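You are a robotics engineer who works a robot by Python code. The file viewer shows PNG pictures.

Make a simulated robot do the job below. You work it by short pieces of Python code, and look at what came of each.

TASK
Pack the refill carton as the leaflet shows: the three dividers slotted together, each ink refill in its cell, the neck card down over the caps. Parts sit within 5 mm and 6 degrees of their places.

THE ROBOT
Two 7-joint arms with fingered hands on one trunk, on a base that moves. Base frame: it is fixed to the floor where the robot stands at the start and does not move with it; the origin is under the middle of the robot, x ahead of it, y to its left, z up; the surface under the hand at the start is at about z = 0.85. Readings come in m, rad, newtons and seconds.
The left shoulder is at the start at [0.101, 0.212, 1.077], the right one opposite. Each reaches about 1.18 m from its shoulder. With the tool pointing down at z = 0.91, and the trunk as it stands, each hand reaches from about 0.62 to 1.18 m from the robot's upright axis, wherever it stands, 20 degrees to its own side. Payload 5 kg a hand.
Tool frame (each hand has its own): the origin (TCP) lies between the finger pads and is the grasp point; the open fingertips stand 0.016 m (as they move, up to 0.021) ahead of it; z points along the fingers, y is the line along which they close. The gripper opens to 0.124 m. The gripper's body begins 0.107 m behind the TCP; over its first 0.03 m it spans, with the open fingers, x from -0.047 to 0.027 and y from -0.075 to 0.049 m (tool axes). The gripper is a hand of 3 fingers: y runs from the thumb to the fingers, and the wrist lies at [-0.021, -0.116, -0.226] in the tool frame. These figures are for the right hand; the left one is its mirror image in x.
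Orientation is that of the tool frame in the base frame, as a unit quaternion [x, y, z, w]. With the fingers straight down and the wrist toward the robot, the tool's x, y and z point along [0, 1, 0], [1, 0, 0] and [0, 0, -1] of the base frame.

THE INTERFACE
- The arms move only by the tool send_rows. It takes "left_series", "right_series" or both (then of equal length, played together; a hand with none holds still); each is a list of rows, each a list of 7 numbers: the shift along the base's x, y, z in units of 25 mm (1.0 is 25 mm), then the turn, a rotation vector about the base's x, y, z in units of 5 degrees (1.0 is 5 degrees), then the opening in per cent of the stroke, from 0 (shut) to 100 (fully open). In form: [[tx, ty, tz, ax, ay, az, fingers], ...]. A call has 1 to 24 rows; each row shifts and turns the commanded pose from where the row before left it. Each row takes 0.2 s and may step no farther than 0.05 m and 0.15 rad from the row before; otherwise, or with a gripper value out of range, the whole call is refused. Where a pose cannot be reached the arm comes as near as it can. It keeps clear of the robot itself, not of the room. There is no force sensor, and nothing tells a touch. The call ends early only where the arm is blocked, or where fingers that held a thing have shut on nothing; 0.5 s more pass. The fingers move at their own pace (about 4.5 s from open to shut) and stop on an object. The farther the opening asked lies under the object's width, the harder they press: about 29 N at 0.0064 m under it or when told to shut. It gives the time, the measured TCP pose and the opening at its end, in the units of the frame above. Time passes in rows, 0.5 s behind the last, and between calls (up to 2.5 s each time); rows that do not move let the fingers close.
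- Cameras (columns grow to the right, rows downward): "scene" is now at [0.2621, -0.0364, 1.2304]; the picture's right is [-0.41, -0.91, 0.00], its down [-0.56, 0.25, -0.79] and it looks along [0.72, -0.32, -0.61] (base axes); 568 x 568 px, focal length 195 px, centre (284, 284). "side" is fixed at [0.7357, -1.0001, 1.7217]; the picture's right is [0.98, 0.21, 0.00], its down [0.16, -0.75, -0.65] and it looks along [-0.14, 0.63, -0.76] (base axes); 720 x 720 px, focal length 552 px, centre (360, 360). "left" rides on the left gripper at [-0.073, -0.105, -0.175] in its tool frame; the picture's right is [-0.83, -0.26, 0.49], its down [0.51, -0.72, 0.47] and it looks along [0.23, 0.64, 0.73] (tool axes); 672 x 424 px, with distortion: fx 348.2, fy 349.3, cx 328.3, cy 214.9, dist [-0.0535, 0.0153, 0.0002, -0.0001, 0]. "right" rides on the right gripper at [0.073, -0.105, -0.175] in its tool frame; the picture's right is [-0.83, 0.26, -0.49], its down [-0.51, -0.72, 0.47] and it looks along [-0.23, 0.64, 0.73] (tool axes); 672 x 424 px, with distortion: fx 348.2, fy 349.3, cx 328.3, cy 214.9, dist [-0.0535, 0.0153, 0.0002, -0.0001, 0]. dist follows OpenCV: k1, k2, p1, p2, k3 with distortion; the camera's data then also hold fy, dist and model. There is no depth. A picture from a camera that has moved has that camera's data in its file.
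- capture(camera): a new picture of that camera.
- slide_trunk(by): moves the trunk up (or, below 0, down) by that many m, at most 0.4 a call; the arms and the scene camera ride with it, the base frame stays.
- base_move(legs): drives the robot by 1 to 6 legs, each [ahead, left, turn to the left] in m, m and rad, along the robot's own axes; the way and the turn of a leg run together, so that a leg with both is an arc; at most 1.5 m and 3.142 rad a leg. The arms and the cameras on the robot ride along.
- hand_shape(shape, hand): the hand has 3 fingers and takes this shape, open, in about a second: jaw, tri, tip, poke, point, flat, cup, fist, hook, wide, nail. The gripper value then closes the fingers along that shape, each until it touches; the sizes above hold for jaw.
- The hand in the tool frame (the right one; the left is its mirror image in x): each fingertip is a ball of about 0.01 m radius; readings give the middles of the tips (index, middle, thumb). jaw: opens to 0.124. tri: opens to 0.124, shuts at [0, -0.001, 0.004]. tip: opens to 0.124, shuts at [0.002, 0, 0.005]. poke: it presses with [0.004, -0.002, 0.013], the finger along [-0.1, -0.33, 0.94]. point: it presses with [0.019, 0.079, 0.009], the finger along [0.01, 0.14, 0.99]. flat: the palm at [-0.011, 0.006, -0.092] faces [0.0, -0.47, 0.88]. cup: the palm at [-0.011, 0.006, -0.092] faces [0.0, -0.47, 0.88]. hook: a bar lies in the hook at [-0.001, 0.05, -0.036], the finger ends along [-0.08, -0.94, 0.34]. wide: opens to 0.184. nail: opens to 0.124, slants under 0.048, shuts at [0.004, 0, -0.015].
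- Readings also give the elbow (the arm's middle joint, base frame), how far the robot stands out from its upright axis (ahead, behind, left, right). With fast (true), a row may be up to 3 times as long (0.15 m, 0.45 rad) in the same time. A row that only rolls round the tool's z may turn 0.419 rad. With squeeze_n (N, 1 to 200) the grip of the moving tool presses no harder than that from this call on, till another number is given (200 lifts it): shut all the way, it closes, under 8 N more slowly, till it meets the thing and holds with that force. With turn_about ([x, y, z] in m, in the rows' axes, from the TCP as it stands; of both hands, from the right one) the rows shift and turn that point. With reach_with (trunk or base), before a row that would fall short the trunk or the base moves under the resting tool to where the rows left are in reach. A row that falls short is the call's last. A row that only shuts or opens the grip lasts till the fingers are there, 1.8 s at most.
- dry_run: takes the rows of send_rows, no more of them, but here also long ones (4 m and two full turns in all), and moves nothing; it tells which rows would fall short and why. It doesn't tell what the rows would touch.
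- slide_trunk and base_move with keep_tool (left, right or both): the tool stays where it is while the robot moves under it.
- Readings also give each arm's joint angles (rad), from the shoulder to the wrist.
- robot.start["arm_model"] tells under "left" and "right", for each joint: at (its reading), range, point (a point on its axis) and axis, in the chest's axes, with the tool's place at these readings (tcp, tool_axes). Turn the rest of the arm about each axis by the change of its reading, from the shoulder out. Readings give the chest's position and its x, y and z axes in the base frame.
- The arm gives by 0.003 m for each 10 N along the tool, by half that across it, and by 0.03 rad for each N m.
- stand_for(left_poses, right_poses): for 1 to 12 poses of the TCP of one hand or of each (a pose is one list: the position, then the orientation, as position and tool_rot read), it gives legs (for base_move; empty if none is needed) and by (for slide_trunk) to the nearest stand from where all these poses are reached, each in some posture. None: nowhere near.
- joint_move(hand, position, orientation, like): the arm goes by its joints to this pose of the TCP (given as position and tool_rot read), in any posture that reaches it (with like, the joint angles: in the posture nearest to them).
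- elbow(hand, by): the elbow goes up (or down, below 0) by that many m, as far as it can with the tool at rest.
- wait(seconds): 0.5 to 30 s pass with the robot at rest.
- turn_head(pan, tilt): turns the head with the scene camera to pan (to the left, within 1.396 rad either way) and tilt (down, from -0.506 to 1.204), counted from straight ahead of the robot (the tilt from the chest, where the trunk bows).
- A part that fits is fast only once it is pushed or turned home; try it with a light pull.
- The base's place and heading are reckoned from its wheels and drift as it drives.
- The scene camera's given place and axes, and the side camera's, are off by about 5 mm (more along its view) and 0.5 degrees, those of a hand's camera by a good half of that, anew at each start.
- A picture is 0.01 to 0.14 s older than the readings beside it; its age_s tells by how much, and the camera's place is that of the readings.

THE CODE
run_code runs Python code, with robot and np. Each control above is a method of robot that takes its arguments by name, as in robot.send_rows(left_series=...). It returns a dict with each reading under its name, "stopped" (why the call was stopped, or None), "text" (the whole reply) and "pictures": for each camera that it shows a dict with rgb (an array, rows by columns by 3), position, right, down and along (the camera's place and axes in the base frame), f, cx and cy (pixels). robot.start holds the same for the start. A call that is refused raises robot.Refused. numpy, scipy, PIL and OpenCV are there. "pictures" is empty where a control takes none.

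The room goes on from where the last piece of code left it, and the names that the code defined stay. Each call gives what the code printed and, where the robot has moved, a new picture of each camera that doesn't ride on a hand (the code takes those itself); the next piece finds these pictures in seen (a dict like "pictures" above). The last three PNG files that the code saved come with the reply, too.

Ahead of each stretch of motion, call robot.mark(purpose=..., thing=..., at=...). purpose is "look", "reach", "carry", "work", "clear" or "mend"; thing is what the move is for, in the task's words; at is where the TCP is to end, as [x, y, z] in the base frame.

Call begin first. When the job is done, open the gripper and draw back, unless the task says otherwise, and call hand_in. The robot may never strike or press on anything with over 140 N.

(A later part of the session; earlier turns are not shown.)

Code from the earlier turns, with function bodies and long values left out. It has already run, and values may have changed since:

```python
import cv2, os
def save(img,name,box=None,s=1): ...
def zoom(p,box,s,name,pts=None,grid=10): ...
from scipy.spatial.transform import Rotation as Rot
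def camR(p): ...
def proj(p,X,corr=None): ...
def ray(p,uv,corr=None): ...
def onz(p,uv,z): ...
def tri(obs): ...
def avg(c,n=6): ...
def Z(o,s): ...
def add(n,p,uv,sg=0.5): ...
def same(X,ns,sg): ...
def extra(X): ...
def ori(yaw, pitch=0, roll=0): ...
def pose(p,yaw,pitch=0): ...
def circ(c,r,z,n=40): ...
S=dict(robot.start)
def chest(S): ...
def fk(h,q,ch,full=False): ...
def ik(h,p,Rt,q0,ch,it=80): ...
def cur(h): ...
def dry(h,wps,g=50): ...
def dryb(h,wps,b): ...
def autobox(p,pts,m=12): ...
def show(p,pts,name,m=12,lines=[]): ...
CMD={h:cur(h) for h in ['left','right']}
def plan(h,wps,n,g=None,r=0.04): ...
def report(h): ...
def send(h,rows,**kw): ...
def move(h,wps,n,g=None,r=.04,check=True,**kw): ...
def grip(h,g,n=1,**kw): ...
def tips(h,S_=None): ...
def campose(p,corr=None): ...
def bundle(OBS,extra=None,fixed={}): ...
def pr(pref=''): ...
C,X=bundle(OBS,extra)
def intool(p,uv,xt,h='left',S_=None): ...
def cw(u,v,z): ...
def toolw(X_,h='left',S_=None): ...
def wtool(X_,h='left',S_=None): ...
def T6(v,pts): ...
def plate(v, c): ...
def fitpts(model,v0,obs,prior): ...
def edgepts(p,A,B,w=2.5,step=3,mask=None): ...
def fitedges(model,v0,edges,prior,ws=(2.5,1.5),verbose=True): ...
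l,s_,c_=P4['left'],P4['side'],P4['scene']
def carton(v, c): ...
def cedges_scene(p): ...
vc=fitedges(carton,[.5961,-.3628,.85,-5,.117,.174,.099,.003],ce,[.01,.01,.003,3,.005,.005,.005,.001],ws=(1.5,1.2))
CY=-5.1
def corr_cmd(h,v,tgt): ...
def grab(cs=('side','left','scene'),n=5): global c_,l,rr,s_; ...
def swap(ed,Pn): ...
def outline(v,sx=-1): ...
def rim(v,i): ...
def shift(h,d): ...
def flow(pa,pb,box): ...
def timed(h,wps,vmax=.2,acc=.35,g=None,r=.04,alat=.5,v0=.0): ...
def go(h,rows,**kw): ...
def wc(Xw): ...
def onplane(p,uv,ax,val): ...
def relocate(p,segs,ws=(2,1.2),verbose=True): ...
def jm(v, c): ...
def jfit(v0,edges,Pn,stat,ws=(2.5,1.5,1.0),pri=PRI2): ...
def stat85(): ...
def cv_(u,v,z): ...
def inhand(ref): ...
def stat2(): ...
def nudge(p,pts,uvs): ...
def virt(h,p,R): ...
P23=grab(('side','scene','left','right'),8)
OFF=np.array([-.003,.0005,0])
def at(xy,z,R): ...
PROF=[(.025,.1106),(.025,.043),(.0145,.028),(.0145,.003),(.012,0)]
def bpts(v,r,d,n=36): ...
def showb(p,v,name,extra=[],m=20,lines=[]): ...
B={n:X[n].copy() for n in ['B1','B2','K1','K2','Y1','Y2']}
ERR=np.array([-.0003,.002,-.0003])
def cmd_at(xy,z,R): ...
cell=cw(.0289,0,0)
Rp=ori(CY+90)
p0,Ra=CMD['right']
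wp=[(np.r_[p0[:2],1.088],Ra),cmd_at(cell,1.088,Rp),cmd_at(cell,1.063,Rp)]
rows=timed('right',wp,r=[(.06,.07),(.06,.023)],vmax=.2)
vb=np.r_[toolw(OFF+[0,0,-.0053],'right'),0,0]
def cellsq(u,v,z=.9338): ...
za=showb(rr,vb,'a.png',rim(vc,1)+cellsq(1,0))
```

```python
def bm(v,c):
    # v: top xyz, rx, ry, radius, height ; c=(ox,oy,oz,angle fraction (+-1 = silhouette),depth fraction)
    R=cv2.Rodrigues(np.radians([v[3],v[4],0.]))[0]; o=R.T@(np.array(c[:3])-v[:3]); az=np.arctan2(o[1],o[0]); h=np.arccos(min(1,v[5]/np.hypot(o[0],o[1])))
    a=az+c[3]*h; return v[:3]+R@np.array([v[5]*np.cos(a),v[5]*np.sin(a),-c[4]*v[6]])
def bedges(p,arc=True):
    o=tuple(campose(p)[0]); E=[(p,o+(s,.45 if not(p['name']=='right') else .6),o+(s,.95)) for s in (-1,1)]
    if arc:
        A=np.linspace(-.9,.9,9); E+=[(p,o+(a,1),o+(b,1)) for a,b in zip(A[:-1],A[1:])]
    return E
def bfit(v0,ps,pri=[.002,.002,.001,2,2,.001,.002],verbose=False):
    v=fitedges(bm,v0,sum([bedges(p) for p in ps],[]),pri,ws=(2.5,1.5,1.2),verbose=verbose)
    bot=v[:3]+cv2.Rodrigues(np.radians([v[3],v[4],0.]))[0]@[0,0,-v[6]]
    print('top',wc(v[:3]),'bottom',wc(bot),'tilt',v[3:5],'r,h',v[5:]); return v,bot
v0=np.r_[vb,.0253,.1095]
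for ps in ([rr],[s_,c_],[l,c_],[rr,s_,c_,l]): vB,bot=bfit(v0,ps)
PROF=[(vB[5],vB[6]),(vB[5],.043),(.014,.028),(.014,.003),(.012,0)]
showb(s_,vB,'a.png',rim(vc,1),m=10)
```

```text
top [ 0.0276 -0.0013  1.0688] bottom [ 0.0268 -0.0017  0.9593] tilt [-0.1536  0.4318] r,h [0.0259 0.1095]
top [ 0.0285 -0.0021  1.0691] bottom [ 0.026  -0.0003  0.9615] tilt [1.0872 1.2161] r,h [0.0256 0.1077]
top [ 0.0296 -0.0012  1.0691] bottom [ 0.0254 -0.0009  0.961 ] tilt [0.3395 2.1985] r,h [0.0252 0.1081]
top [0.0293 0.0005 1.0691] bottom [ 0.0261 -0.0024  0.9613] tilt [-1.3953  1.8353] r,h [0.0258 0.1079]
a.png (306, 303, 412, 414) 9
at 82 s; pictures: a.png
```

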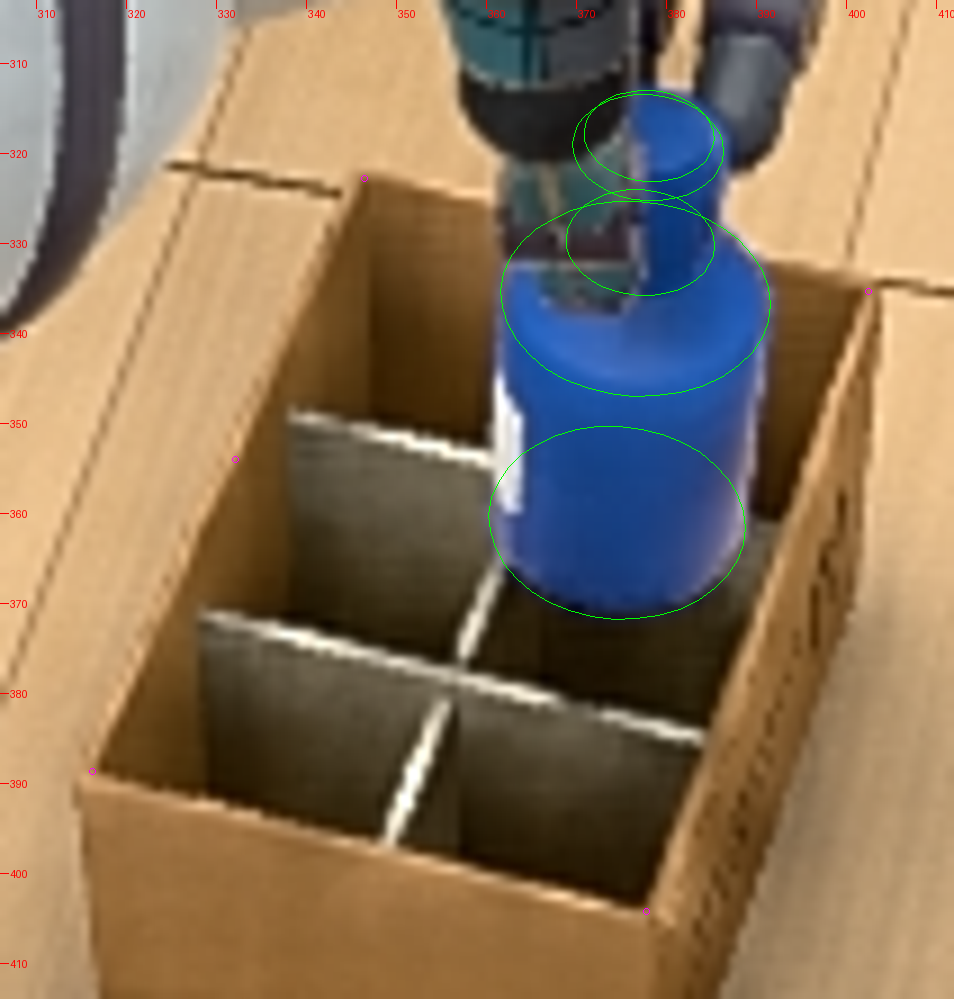

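```python
def bcorr(bot,tilt,tbot):
    dR=Rot.from_rotvec(-np.radians([tilt[0],tilt[1],0])); p,R=CMD['right']; return (np.array(tbot)+dR.apply(p-bot),dR*R)
def gridsegs():
    sg=[]
    for s in (-.0015,.0015):
        for a,b in ((-.08,-.04),(-.02,.02),(.04,.08)): sg.append((cw(s+.0002,a,.9338),cw(s+.0002,b,.9338)))
        for vv in (-.0287,.0289):
            for a,b in ((-.05,-.005),(.005,.05)): sg.append((cw(a,vv+s,.9338),cw(b,vv+s,.9338)))
    return sg
def hidden(p,Xw,bots):
    o=campose(p)[0]
    for b in bots:   # b: top centre of an upright bottle
        for d in np.linspace(0,.11,23):
            z=b[2]-d
            if z<Xw[2]: break
            q=o+(Xw-o)*(z-o[2])/(Xw[2]-o[2])
            if np.hypot(*(q-b)[:2])<(.029 if d>.03 else .019): return True
    q=wc(o+(Xw-o)*(.9491-o[2])/(Xw[2]-o[2]))
    return Xw[2]<.948 and (abs(q[0])>.054 or abs(q[1])>.082)
def reloc(p,bots):
    sg=[]
    for a,b in gridsegs():
        for t0 in (0,1/3,2/3):
            A,Bb=a+(b-a)*t0,a+(b-a)*(t0+1/3)
            if not(hidden(p,A,bots) or hidden(p,Bb,bots)): sg.append((A,Bb))
    d=fitedges(lambda v,c:np.array(c)-v,np.zeros(3),[(p,tuple(a),tuple(b)) for a,b in sg],[.0015,.0015,.0003],(1.6,1.2,1),False)
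    p['position']=np.array(p['position'])+d; print('cam shift',d,len(sg))
move('right',[bcorr(cw(.0262,-.0005,.9613),[.3,1.4],cw(.0286,0,.939))],5)
P27=grab(('side','scene','right','left'),5)
vb=np.r_[toolw(OFF+[0,0,-.0053],'right'),0,0,.0256,.108]
reloc(rr,[vb[:3]])
PB=[.0015,.0015,.001,1.5,1.5,.0003,.0007]
for ps in ([rr],[s_,c_],[l,c_],[rr,s_,c_,l]): vB,bot=bfit(vb,ps,PB)
za=showb(rr,vB,'a.png',rim(vc,1)+cellsq(1,0)); zb=showb(c_,vB,'b.png',rim(vc,1)+cellsq(1,0),m=10); zc=showb(s_,vB,'c.png',rim(vc,1)+cellsq(1,0),m=10)
```

```text
t 83.0 pos [ 0.622  -0.3638  1.0406] err [ 0.      0.003  -0.0004] rot err deg [ 0.01  0.04 -0.06] open 0.0217 
 tips [[0.0075, 0.0188, 0.005], [-0.0149, 0.02, 0.0052], [0.0007, -0.0223, 0.0028]] q [0.024, 2.302, 0.78, 1.991, -0.565, 0.864, 2.286] elbow [0.3143, -0.7876, 1.3427]
cam shift [-0.0002  0.0013 -0.0002] 34
top [0.03   0.0015 1.0463] bottom [0.0308 0.0002 0.9384] tilt [-0.7342 -0.3889] r,h [0.0259 0.1079]
top [ 0.031  -0.0029  1.0463] bottom [0.0297 0.0015 0.9386] tilt [2.383  0.4688] r,h [0.0259 0.1078]
top [ 0.0301 -0.0038  1.0413] bottom [0.0283 0.0026 0.9329] tilt [3.4415 0.6559] r,h [0.0257 0.1086]
top [ 0.0283 -0.0005  1.0469] bottom [ 0.0304 -0.0002  0.9394] tilt [ 0.0444 -1.1087] r,h [0.0257 0.1076]
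a.png (88, 177, 379, 424) 3
b.png (209, 231, 315, 326) 10
c.png (306, 312, 412, 414) 9
at 83 s; pictures: scene, side, a.png, b.png, c.png
```

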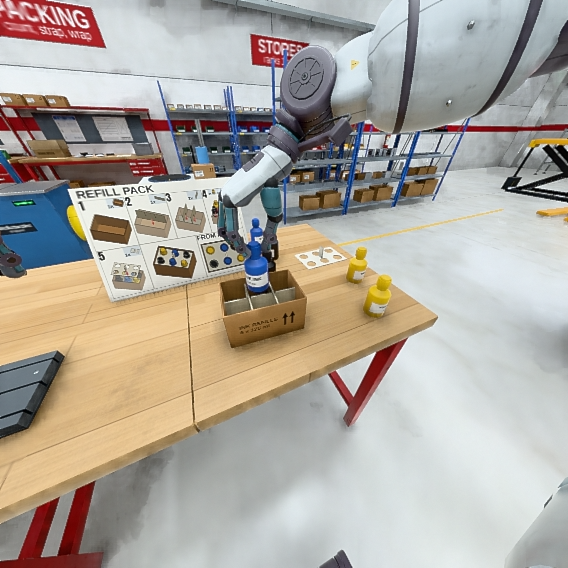

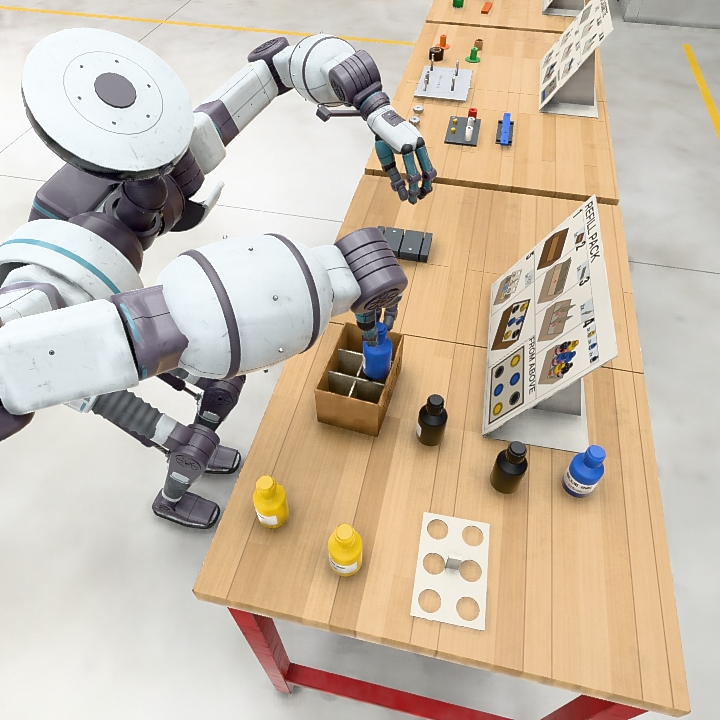

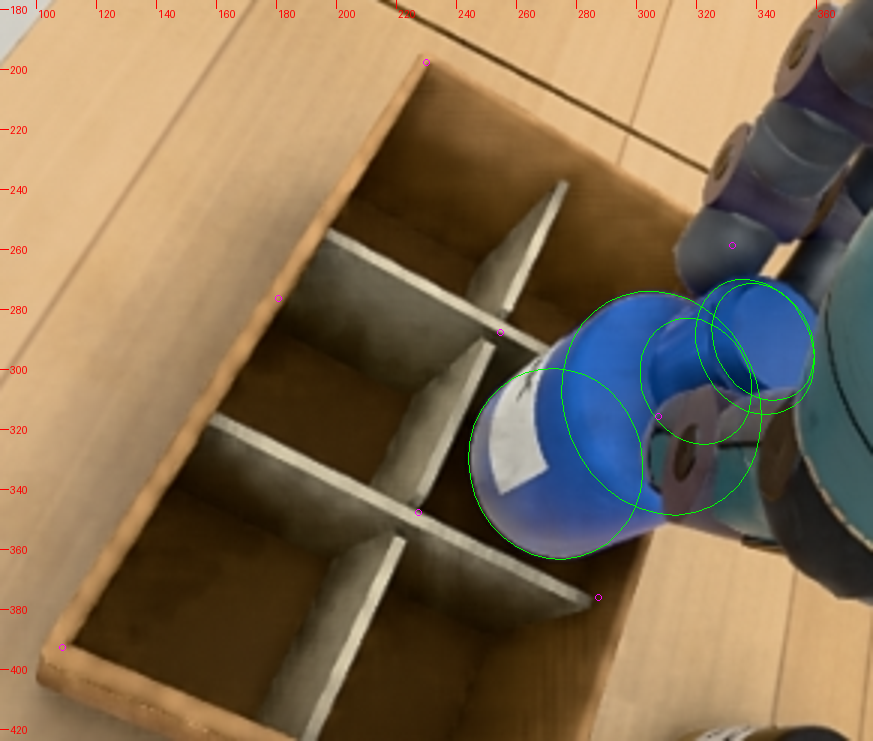

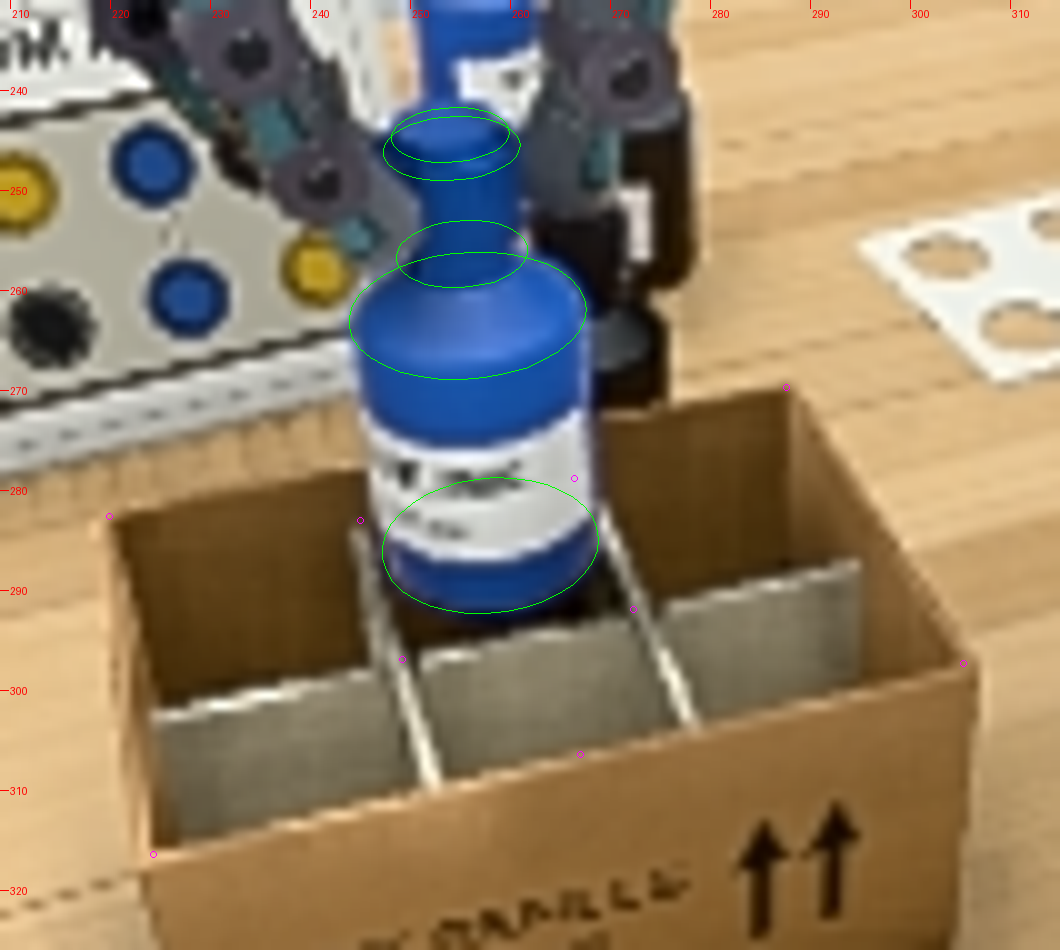

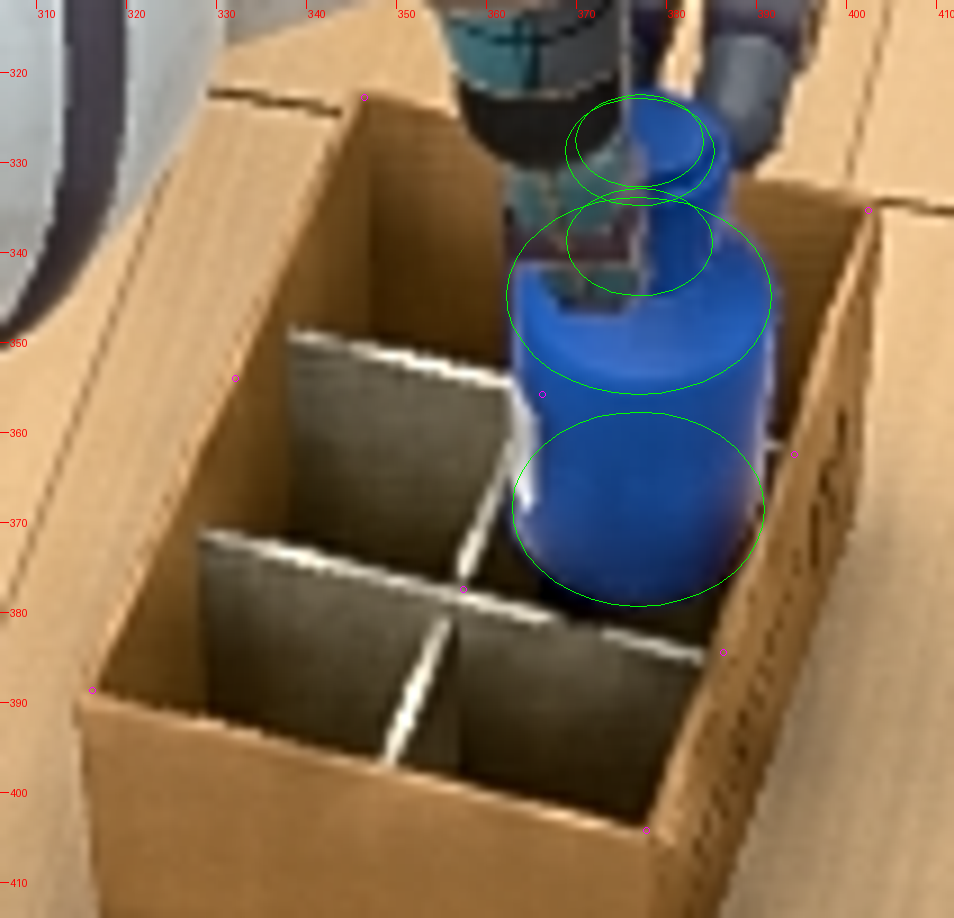

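```python
move('right',[shift('right',cv_(-.0008,-.0002,-.005)),shift('right',cv_(-.001,-.0002,-.0828))],9,r=.003)
P28=grab(('side','scene','right'),4)
print('in hand',flow(P27['right'],rr,(322,272,355,303)),'carton',flow(P23['side'],s_,(310,405,385,440)))
vb=np.r_[cw(.0289,0,.9636),0,0]
za=showb(rr,vb,'a.png',rim(vc,1)); zb=showb(c_,vb,'b.png',rim(vc,1),m=10)
p0,Ra=CMD['right']
for yw in (35,40,45):
    print(yw,dry('right',[(p0+[0,0,.06],Ra),cmd_at([.86,-.51],1.02,ori(55)),cmd_at(B['B2'],1.0,ori(yw)),cmd_at(B['B2'],.9545,ori(yw)),cmd_at(B['B2'],1.0,ori(yw)),cmd_at([.93,-.57],1.085,ori(50)),cmd_at(cw(-.029,0,0),1.085,ori(85))])[:150])
```

```text
t 85.2 pos [ 0.6212 -0.3663  0.9585] err [0.0002 0.0006 0.0003] rot err deg [ 0.13  0.03 -0.06] open 0.0217 
 tips [[0.0075, 0.0188, 0.005], [-0.0149, 0.02, 0.0052], [0.0007, -0.0223, 0.0028]] q [-0.056, 2.3, 0.714, 2.053, -0.632, 0.726, 2.253] elbow [0.3325, -0.7885, 1.3188]
in hand (array([ 0.07, -0.13]), 0.965) carton (array([-0.01,  0.54]), 0.971)
a.png (98, 119, 406, 424) 3
b.png (209, 259, 315, 327) 10
35 every row is in reach
right fingertips at the last pose, as now bent (base frame): [[0.558, -0.342, 1.08], [0.581, -0.343, 1.08], [0.561, -0.384, 1.08
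40 every row is in reach
right fingertips at the last pose, as now bent (base frame): [[0.558, -0.342, 1.08], [0.581, -0.343, 1.08], [0.561, -0.383, 1.08
45 every row is in reach
right fingertips at the last pose, as now bent (base frame): [[0.558, -0.342, 1.08], [0.581, -0.343, 1.08], [0.561, -0.384, 1.08
at 85 s; pictures: scene, side, a.png, b.png
```

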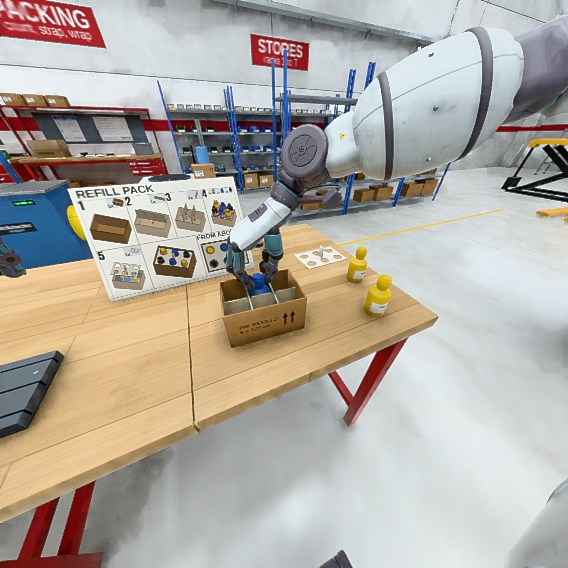

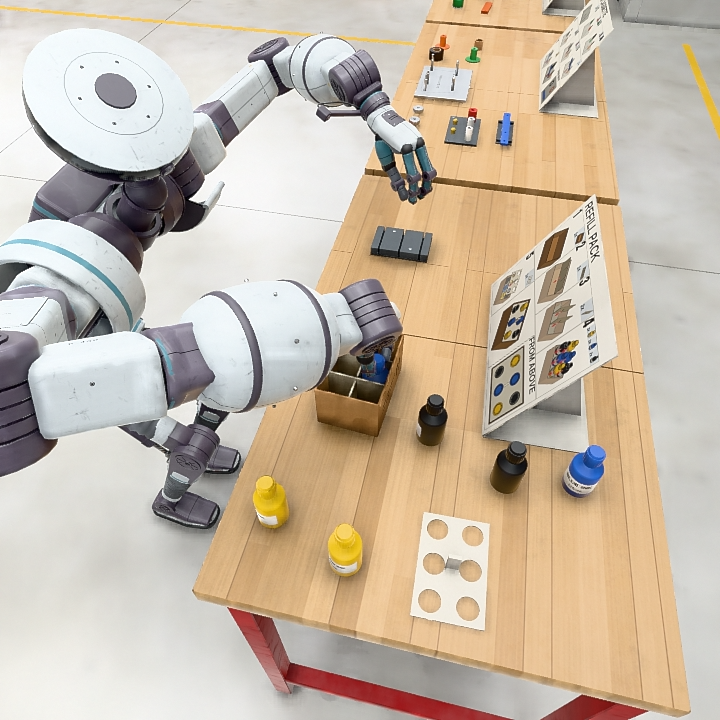

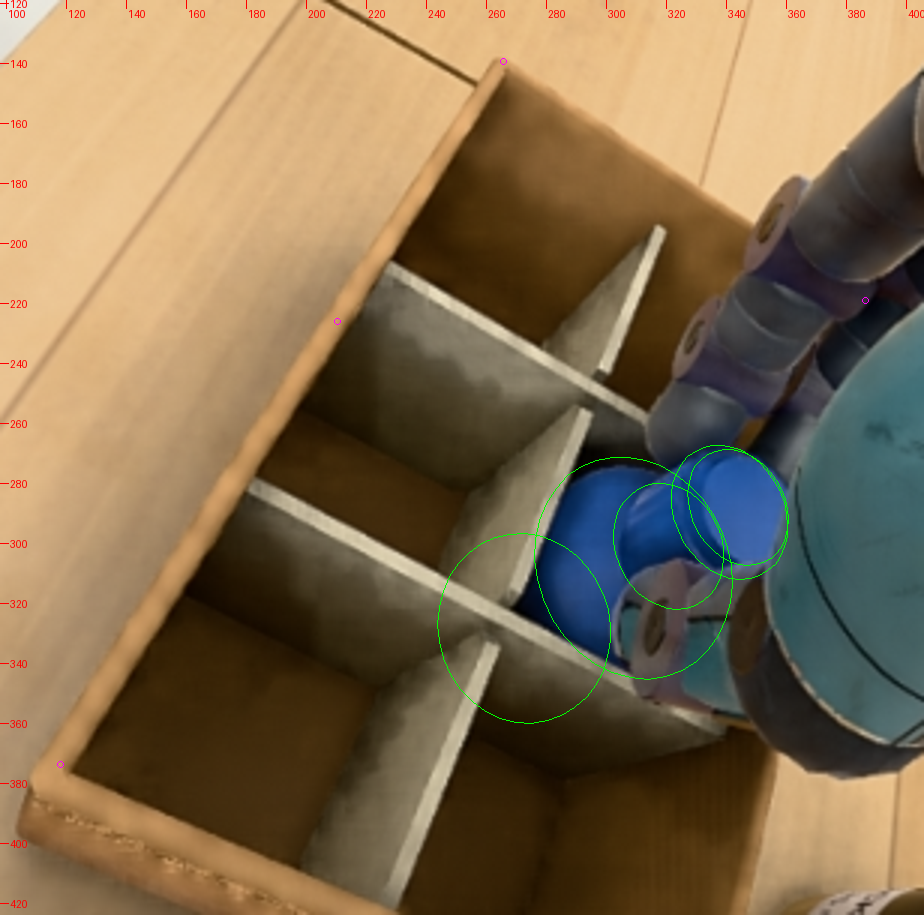

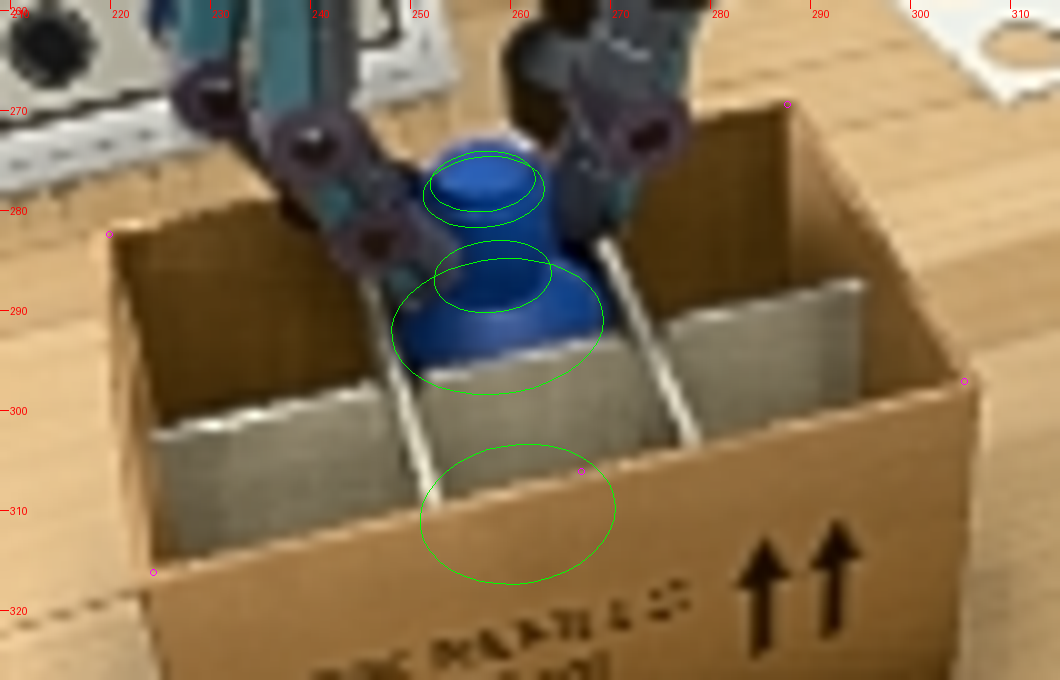

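```python
HP=np.array([[.008,.034,.005,.011],[.008,.043,-.011,.013],[.012,.052,-.04,.014],[.016,.03,-.09,.018],[-.015,.034,.005,.011],[-.015,.055,-.009,.013],[-.015,.07,-.04,.014],[-.015,.04,-.095,.02],[.008,0,-.125,.025],[.005,-.03,-.15,.03],[-.021,-.07,-.17,.05],[-.021,-.116,-.226,.07],[0,-.036,.003,.012],[0,-.05,-.02,.014],[0,-.06,-.06,.022],[.073,-.105,-.175,.025]])
def dleaf(Q):
    a=np.array([.835,-.415,.85]); e1=np.array([.151,0,.265]); e2=np.array([-.003,.42,0])
    s=np.clip((Q-a)@e1/(e1@e1),0,1); t=np.clip((Q-a)@e2/(e2@e2),0,1); return np.linalg.norm(Q-(a+s[:,None]*e1+t[:,None]*e2),axis=1)
def poses(h,rows,start=None):
    p,R=start or CMD[h]; out=[]
    for a in rows: p=p+np.array(a[:3])*.025; R=Rot.from_rotvec(np.radians(np.array(a[3:6])*5))*R; out.append((p,R))
    return out
def dbot(Q,b):
    d=[]
    for r,z1 in ((.026,b[2]-.036),(.0145,b[2])):
        d.append(np.hypot(np.maximum(0,np.linalg.norm(Q[:,:2]-b[:2],axis=1)-r),np.maximum(0,Q[:,2]-z1)))
    return np.min(d,0)
def clear(rows,others,held=False):
    dl=[];db=[]
    for p,R in poses('right',rows):
        Q=p+R.apply(HP[:,:3]); rad=HP[:,3]
        if held:
            a=np.linspace(0,6.28,16); Qb=np.concatenate([np.c_[.026*np.cos(a),.026*np.sin(a),np.full(16,zz)] for zz in (.04,.07,.105)])+OFF
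            Q=np.r_[Q,p+R.apply(Qb)]; rad=np.r_[rad,np.zeros(48)]
        dl.append((dleaf(Q)-rad).min()); db.append(min([(dbot(Q,B[n])-rad).min() for n in others]+[1]))
    print('leaflet',np.round(min(dl),3),'at',int(np.argmin(dl)),'end',round(dl[-1],3),'bottles',np.round(min(db),3),'at',int(np.argmin(db)),'of',len(rows))
for yw in (30,35,45):
    wp=[(p0+[0,0,.055],Ra),cmd_at([.86,-.515],1.015,ori(yw+12)),cmd_at(B['B2']+[0,-.004,0],1.005,ori(yw)),cmd_at(B['B2'],.9545,ori(yw))]
    rows=timed('right',wp,r=[(.03,.06),(.07,.07),(.05,.025)],vmax=.2,g=38); clear(rows,['K1','K2']); print(dry('right',wp)[:100])
```

```text
leaflet 0.027 at 15 end 0.036 bottles 0.038 at 14 of 21
every row is in reach
right fingertips at the last pose, as now bent (base frame): [[1.012, -0.46, 0
leaflet 0.025 at 15 end 0.036 bottles 0.038 at 12 of 21
every row is in reach
right fingertips at the last pose, as now bent (base frame): [[1.01, -0.459, 0
leaflet 0.021 at 13 end 0.037 bottles 0.038 at 11 of 20
every row is in reach
right fingertips at the last pose, as now bent (base frame): [[1.007, -0.458,
at 85 s; pictures: scene, side
```

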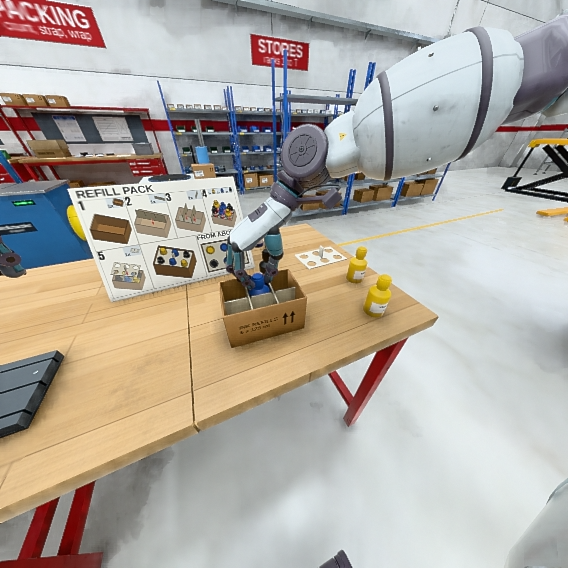

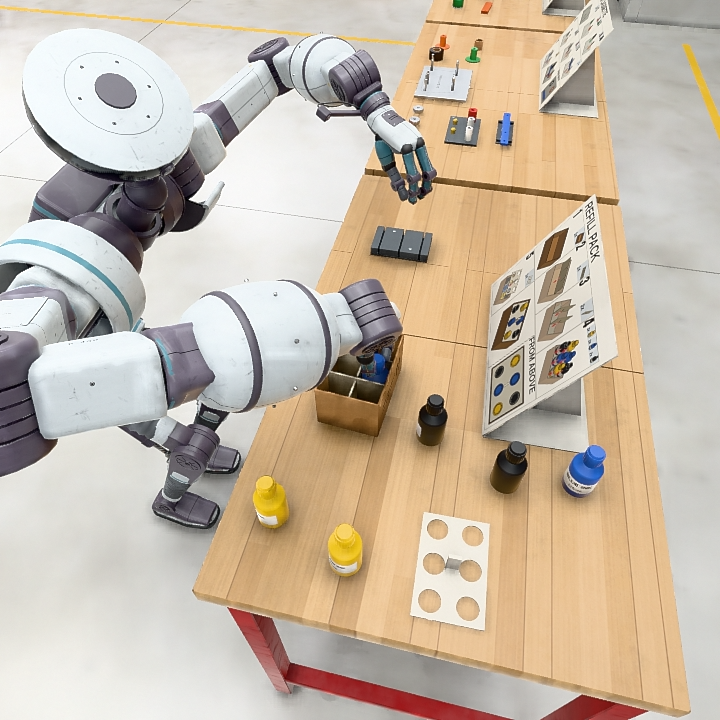

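```python
CMDB=CMD['right']
ERR=np.array([-.0007,.0017,.0003])
robot.mark(purpose='clear',thing='blue ink refill',at=[.622,-.366,1.01])
grip('right',33)
yw=34; p0,Ra=CMD['right']
robot.mark(purpose='reach',thing='second blue ink refill',at=[float(a) for a in at(B['B2'],.955,ori(yw))[0]])
wp=[(p0+[0,0,.052],Ra),cmd_at([.87,-.52],1.01,ori(yw+12)),cmd_at(B['B2']+[0,-.003,0],1.003,ori(yw)),cmd_at(B['B2'],.955,ori(yw))]
rows=timed('right',wp,r=[(.028,.06),(.07,.07),(.05,.022)],vmax=.2,g=[33,33,33,40]); clear(rows,['K1','K2','B2']); go('right',rows)
P29=grab(('side','scene','right','left'),6)
za=showb(rr,np.r_[B['B2'],0,0],'a.png',tips('right'),m=35)
print('cap in tool',wtool(B['B2'],'right'))
zb=showb(c_,np.r_[cw(.0289,0,.9636),0,0],'b.png',rim(vc,1),m=10); zc=showb(l,np.r_[cw(.0289,0,.9636),0,0],'c.png',rim(vc,1),m=10)
print('carton',flow(P23['left'],l,(515,165,670,240)),flow(P23['scene'],c_,(225,318,310,350)),flow(P23['side'],s_,(335,315,410,338)))
```

```text
t 86.7 pos [ 0.6213 -0.3663  0.9585] err [0.0003 0.0006 0.0003] rot err deg [ 0.12 -0.08 -0.06] open 0.0407 
 tips [[0.0078, 0.031, 0.0048], [-0.0149, 0.0302, 0.0043], [-0.0007, -0.0313, 0.0037]] q [-0.056, 2.3, 0.714, 2.053, -0.632, 0.726, 2.253] elbow [0.3325, -0.7885, 1.3188]
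leaflet 0.026 at 15 end 0.036 bottles 0.008 at 18 of 21
21 rows
t 91.3 pos [ 1.0001 -0.4761  0.9546] err [-0.0001  0.0007 -0.0001] rot err deg [-0.05 -0.1  -0.21] open 0.0486 
 tips [[0.009, 0.034, 0.0053], [-0.0149, 0.0341, 0.005], [0.0003, -0.0355, 0.0032]] q [-0.552, 2.555, 1.038, 1.065, -0.965, 0.834, 2.843] elbow [0.4936, -0.6879, 1.2154]
a.png (210, 208, 396, 397) 5
cap in tool [-0.0018  0.0006 -0.006 ]
b.png (209, 259, 315, 327) 10
c.png (515, 40, 672, 194) 6
carton (array([-0.22, -0.01]), 0.998) (array([-0.06, -0.18]), 0.98) (array([ 0.11, -0.01]), 0.996)
at 91 s; pictures: scene, side, a.png, b.png, c.png
```

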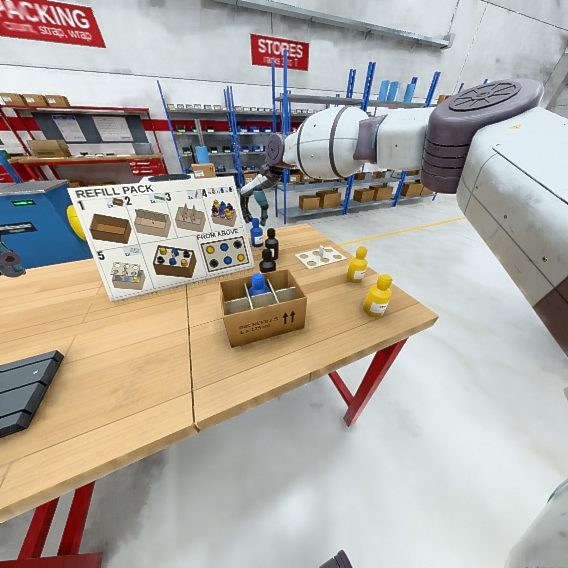

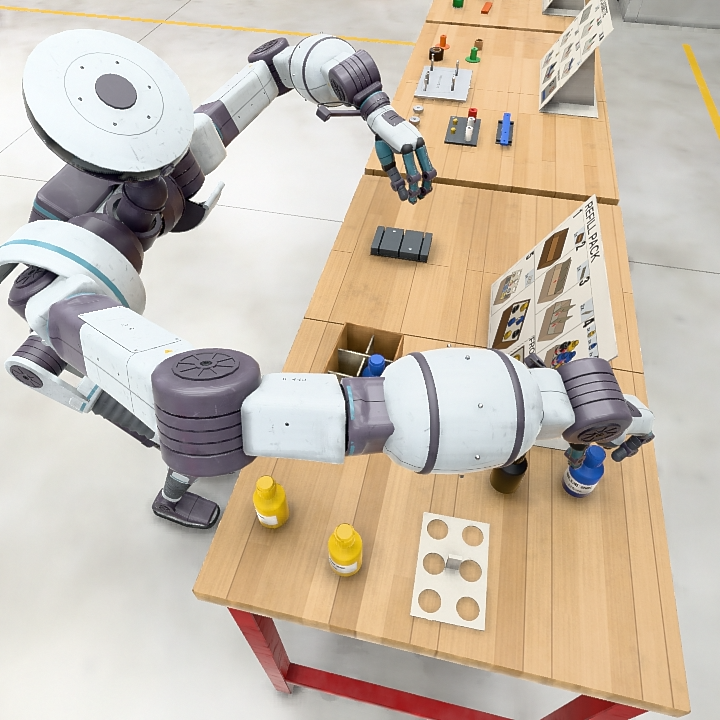

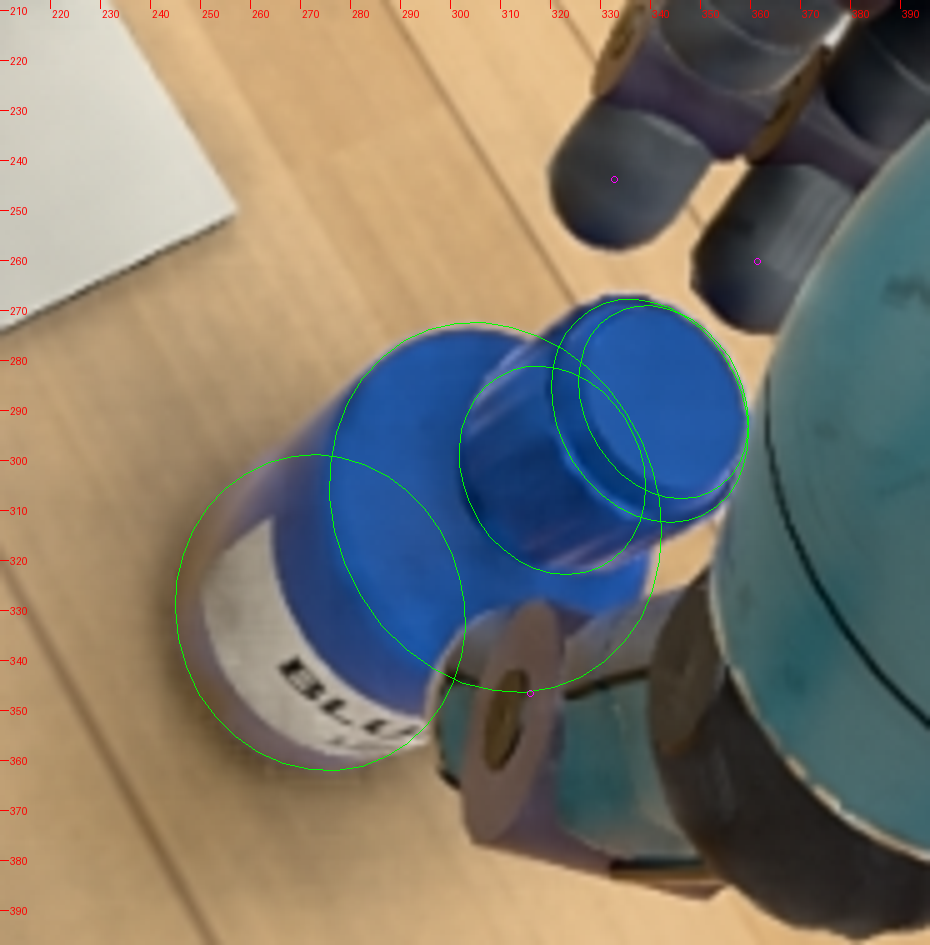

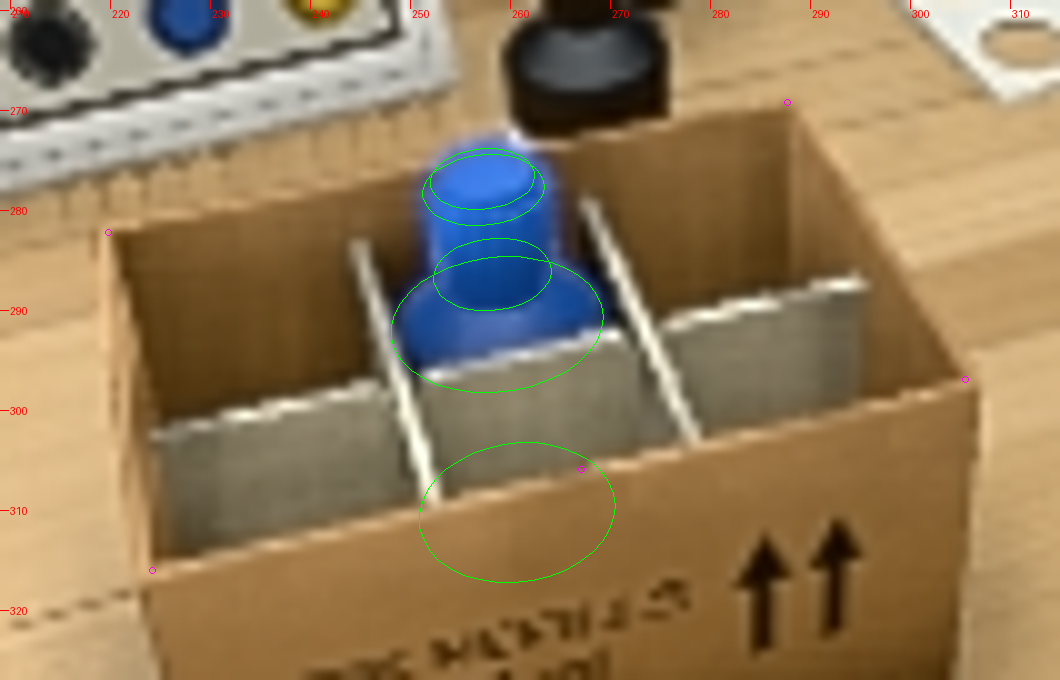

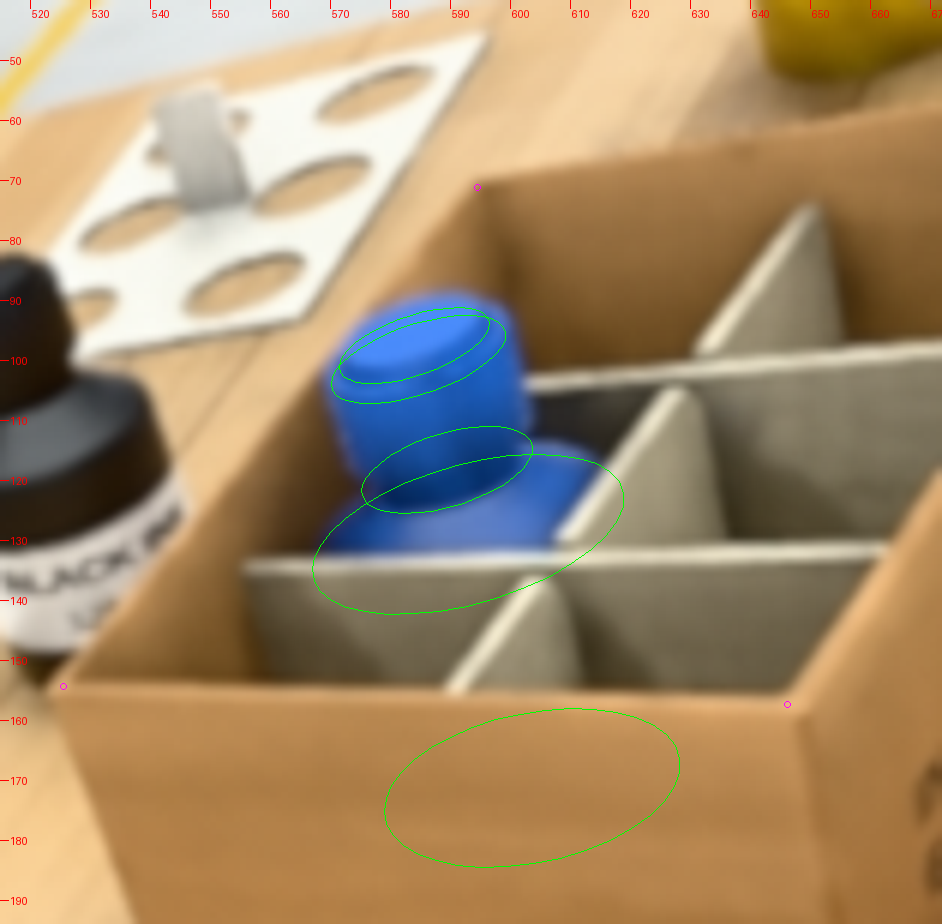

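```python
grip('right',0,squeeze_n=10)
cell=cw(-.0289,0,0); Rp=Rot.from_rotvec(np.radians([-.2,-.8,0]))*ori(CY+90)
p0,Ra=CMD['right']; ERR=np.array([-.0005,.0012,.0002])
wp=[(p0+[0,0,.045],Ra),cmd_at([.925,-.555],1.088,ori(50)),cmd_at(cell,1.088,Rp),cmd_at(cell,1.062,Rp)]
rows=timed('right',wp,r=[(.03,.04),(.06,.08),(.06,.023)],vmax=.2); clear(rows,['K1','K2'],True); print(dry('right',wp)[:100])
robot.mark(purpose='carry',thing='second blue ink refill',at=[float(a) for a in at(cell,.959,Rp)[0]])
go('right',rows)
placed=[cw(.0289,0,.965)]
def measure(u,v):
    global Pm,vB,bot,za,zb,zc,fits
    Pm=grab(('side','scene','right','left'),5)
    R=CMD['right'][1]; zt=R.apply([0,0,-1]); tl=np.degrees([-zt[1],zt[0]])
    vb=np.r_[toolw(OFF+[0,0,-.0058],'right'),tl,.0256,.108]
    reloc(rr,[vb[:3]]+placed); fits=[]
    for ps in ([rr],[s_,c_],[rr,s_,c_]): vB,bot=bfit(vb,ps,PB); fits.append((vB,bot))
    za=showb(rr,vB,'a.png',rim(vc,1)+cellsq(u,v)); zb=showb(c_,vB,'b.png',rim(vc,1)+cellsq(u,v),m=10); zc=showb(s_,vB,'c.png',rim(vc,1)+cellsq(u,v),m=10)
measure(-1,0)
```

```text
t 93.4 pos [ 1.     -0.4757  0.9545] err [-0.0002  0.0011 -0.0002] rot err deg [-0.05 -0.1  -0.21] open 0.02 
 tips [[0.0076, 0.018, 0.005], [-0.0158, 0.0169, 0.0048], [0.0003, -0.0253, 0.0041]] q [-0.552, 2.555, 1.038, 1.065, -0.965, 0.834, 2.843] elbow [0.4911, -0.6884, 1.2146]
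leaflet 0.031 at 3 end 0.262 bottles 0.021 at 7 of 22
every row is in reach
right fingertips at the last pose, as now bent (base frame): [[0.558, -0.343, 
22 rows
t 98.3 pos [ 0.5636 -0.3602  1.0607] err [-0.0011  0.0015 -0.0011] rot err deg [ 0.05  0.   -0.17] open 0.0203 
 tips [[0.0076, 0.018, 0.005], [-0.0158, 0.0169, 0.0048], [0.0, -0.0238, 0.0033]] q [-0.229, 2.121, 1.229, 2.11, -0.843, 1.042, 2.627] elbow [0.3215, -0.8378, 1.2488]
cam shift [-0.0007  0.0015 -0.    ] 18
top [-0.0296 -0.0031  1.0665] bottom [-0.0274 -0.0025  0.9586] tilt [ 0.1908 -1.1942] r,h [0.026 0.108]
top [-0.0289 -0.0023  1.0664] bottom [-0.0278 -0.0029  0.9584] tilt [-0.3775 -0.5822] r,h [0.0257 0.1081]
top [-0.03   -0.0026  1.0666] bottom [-0.0275 -0.0026  0.9586] tilt [-0.1357 -1.3255] r,h [0.0259 0.108 ]
a.png (171, 221, 388, 424) 4
b.png (209, 234, 315, 326) 10
c.png (306, 297, 412, 414) 8
at 98 s; pictures: scene, side, a.png, b.png, c.png
```

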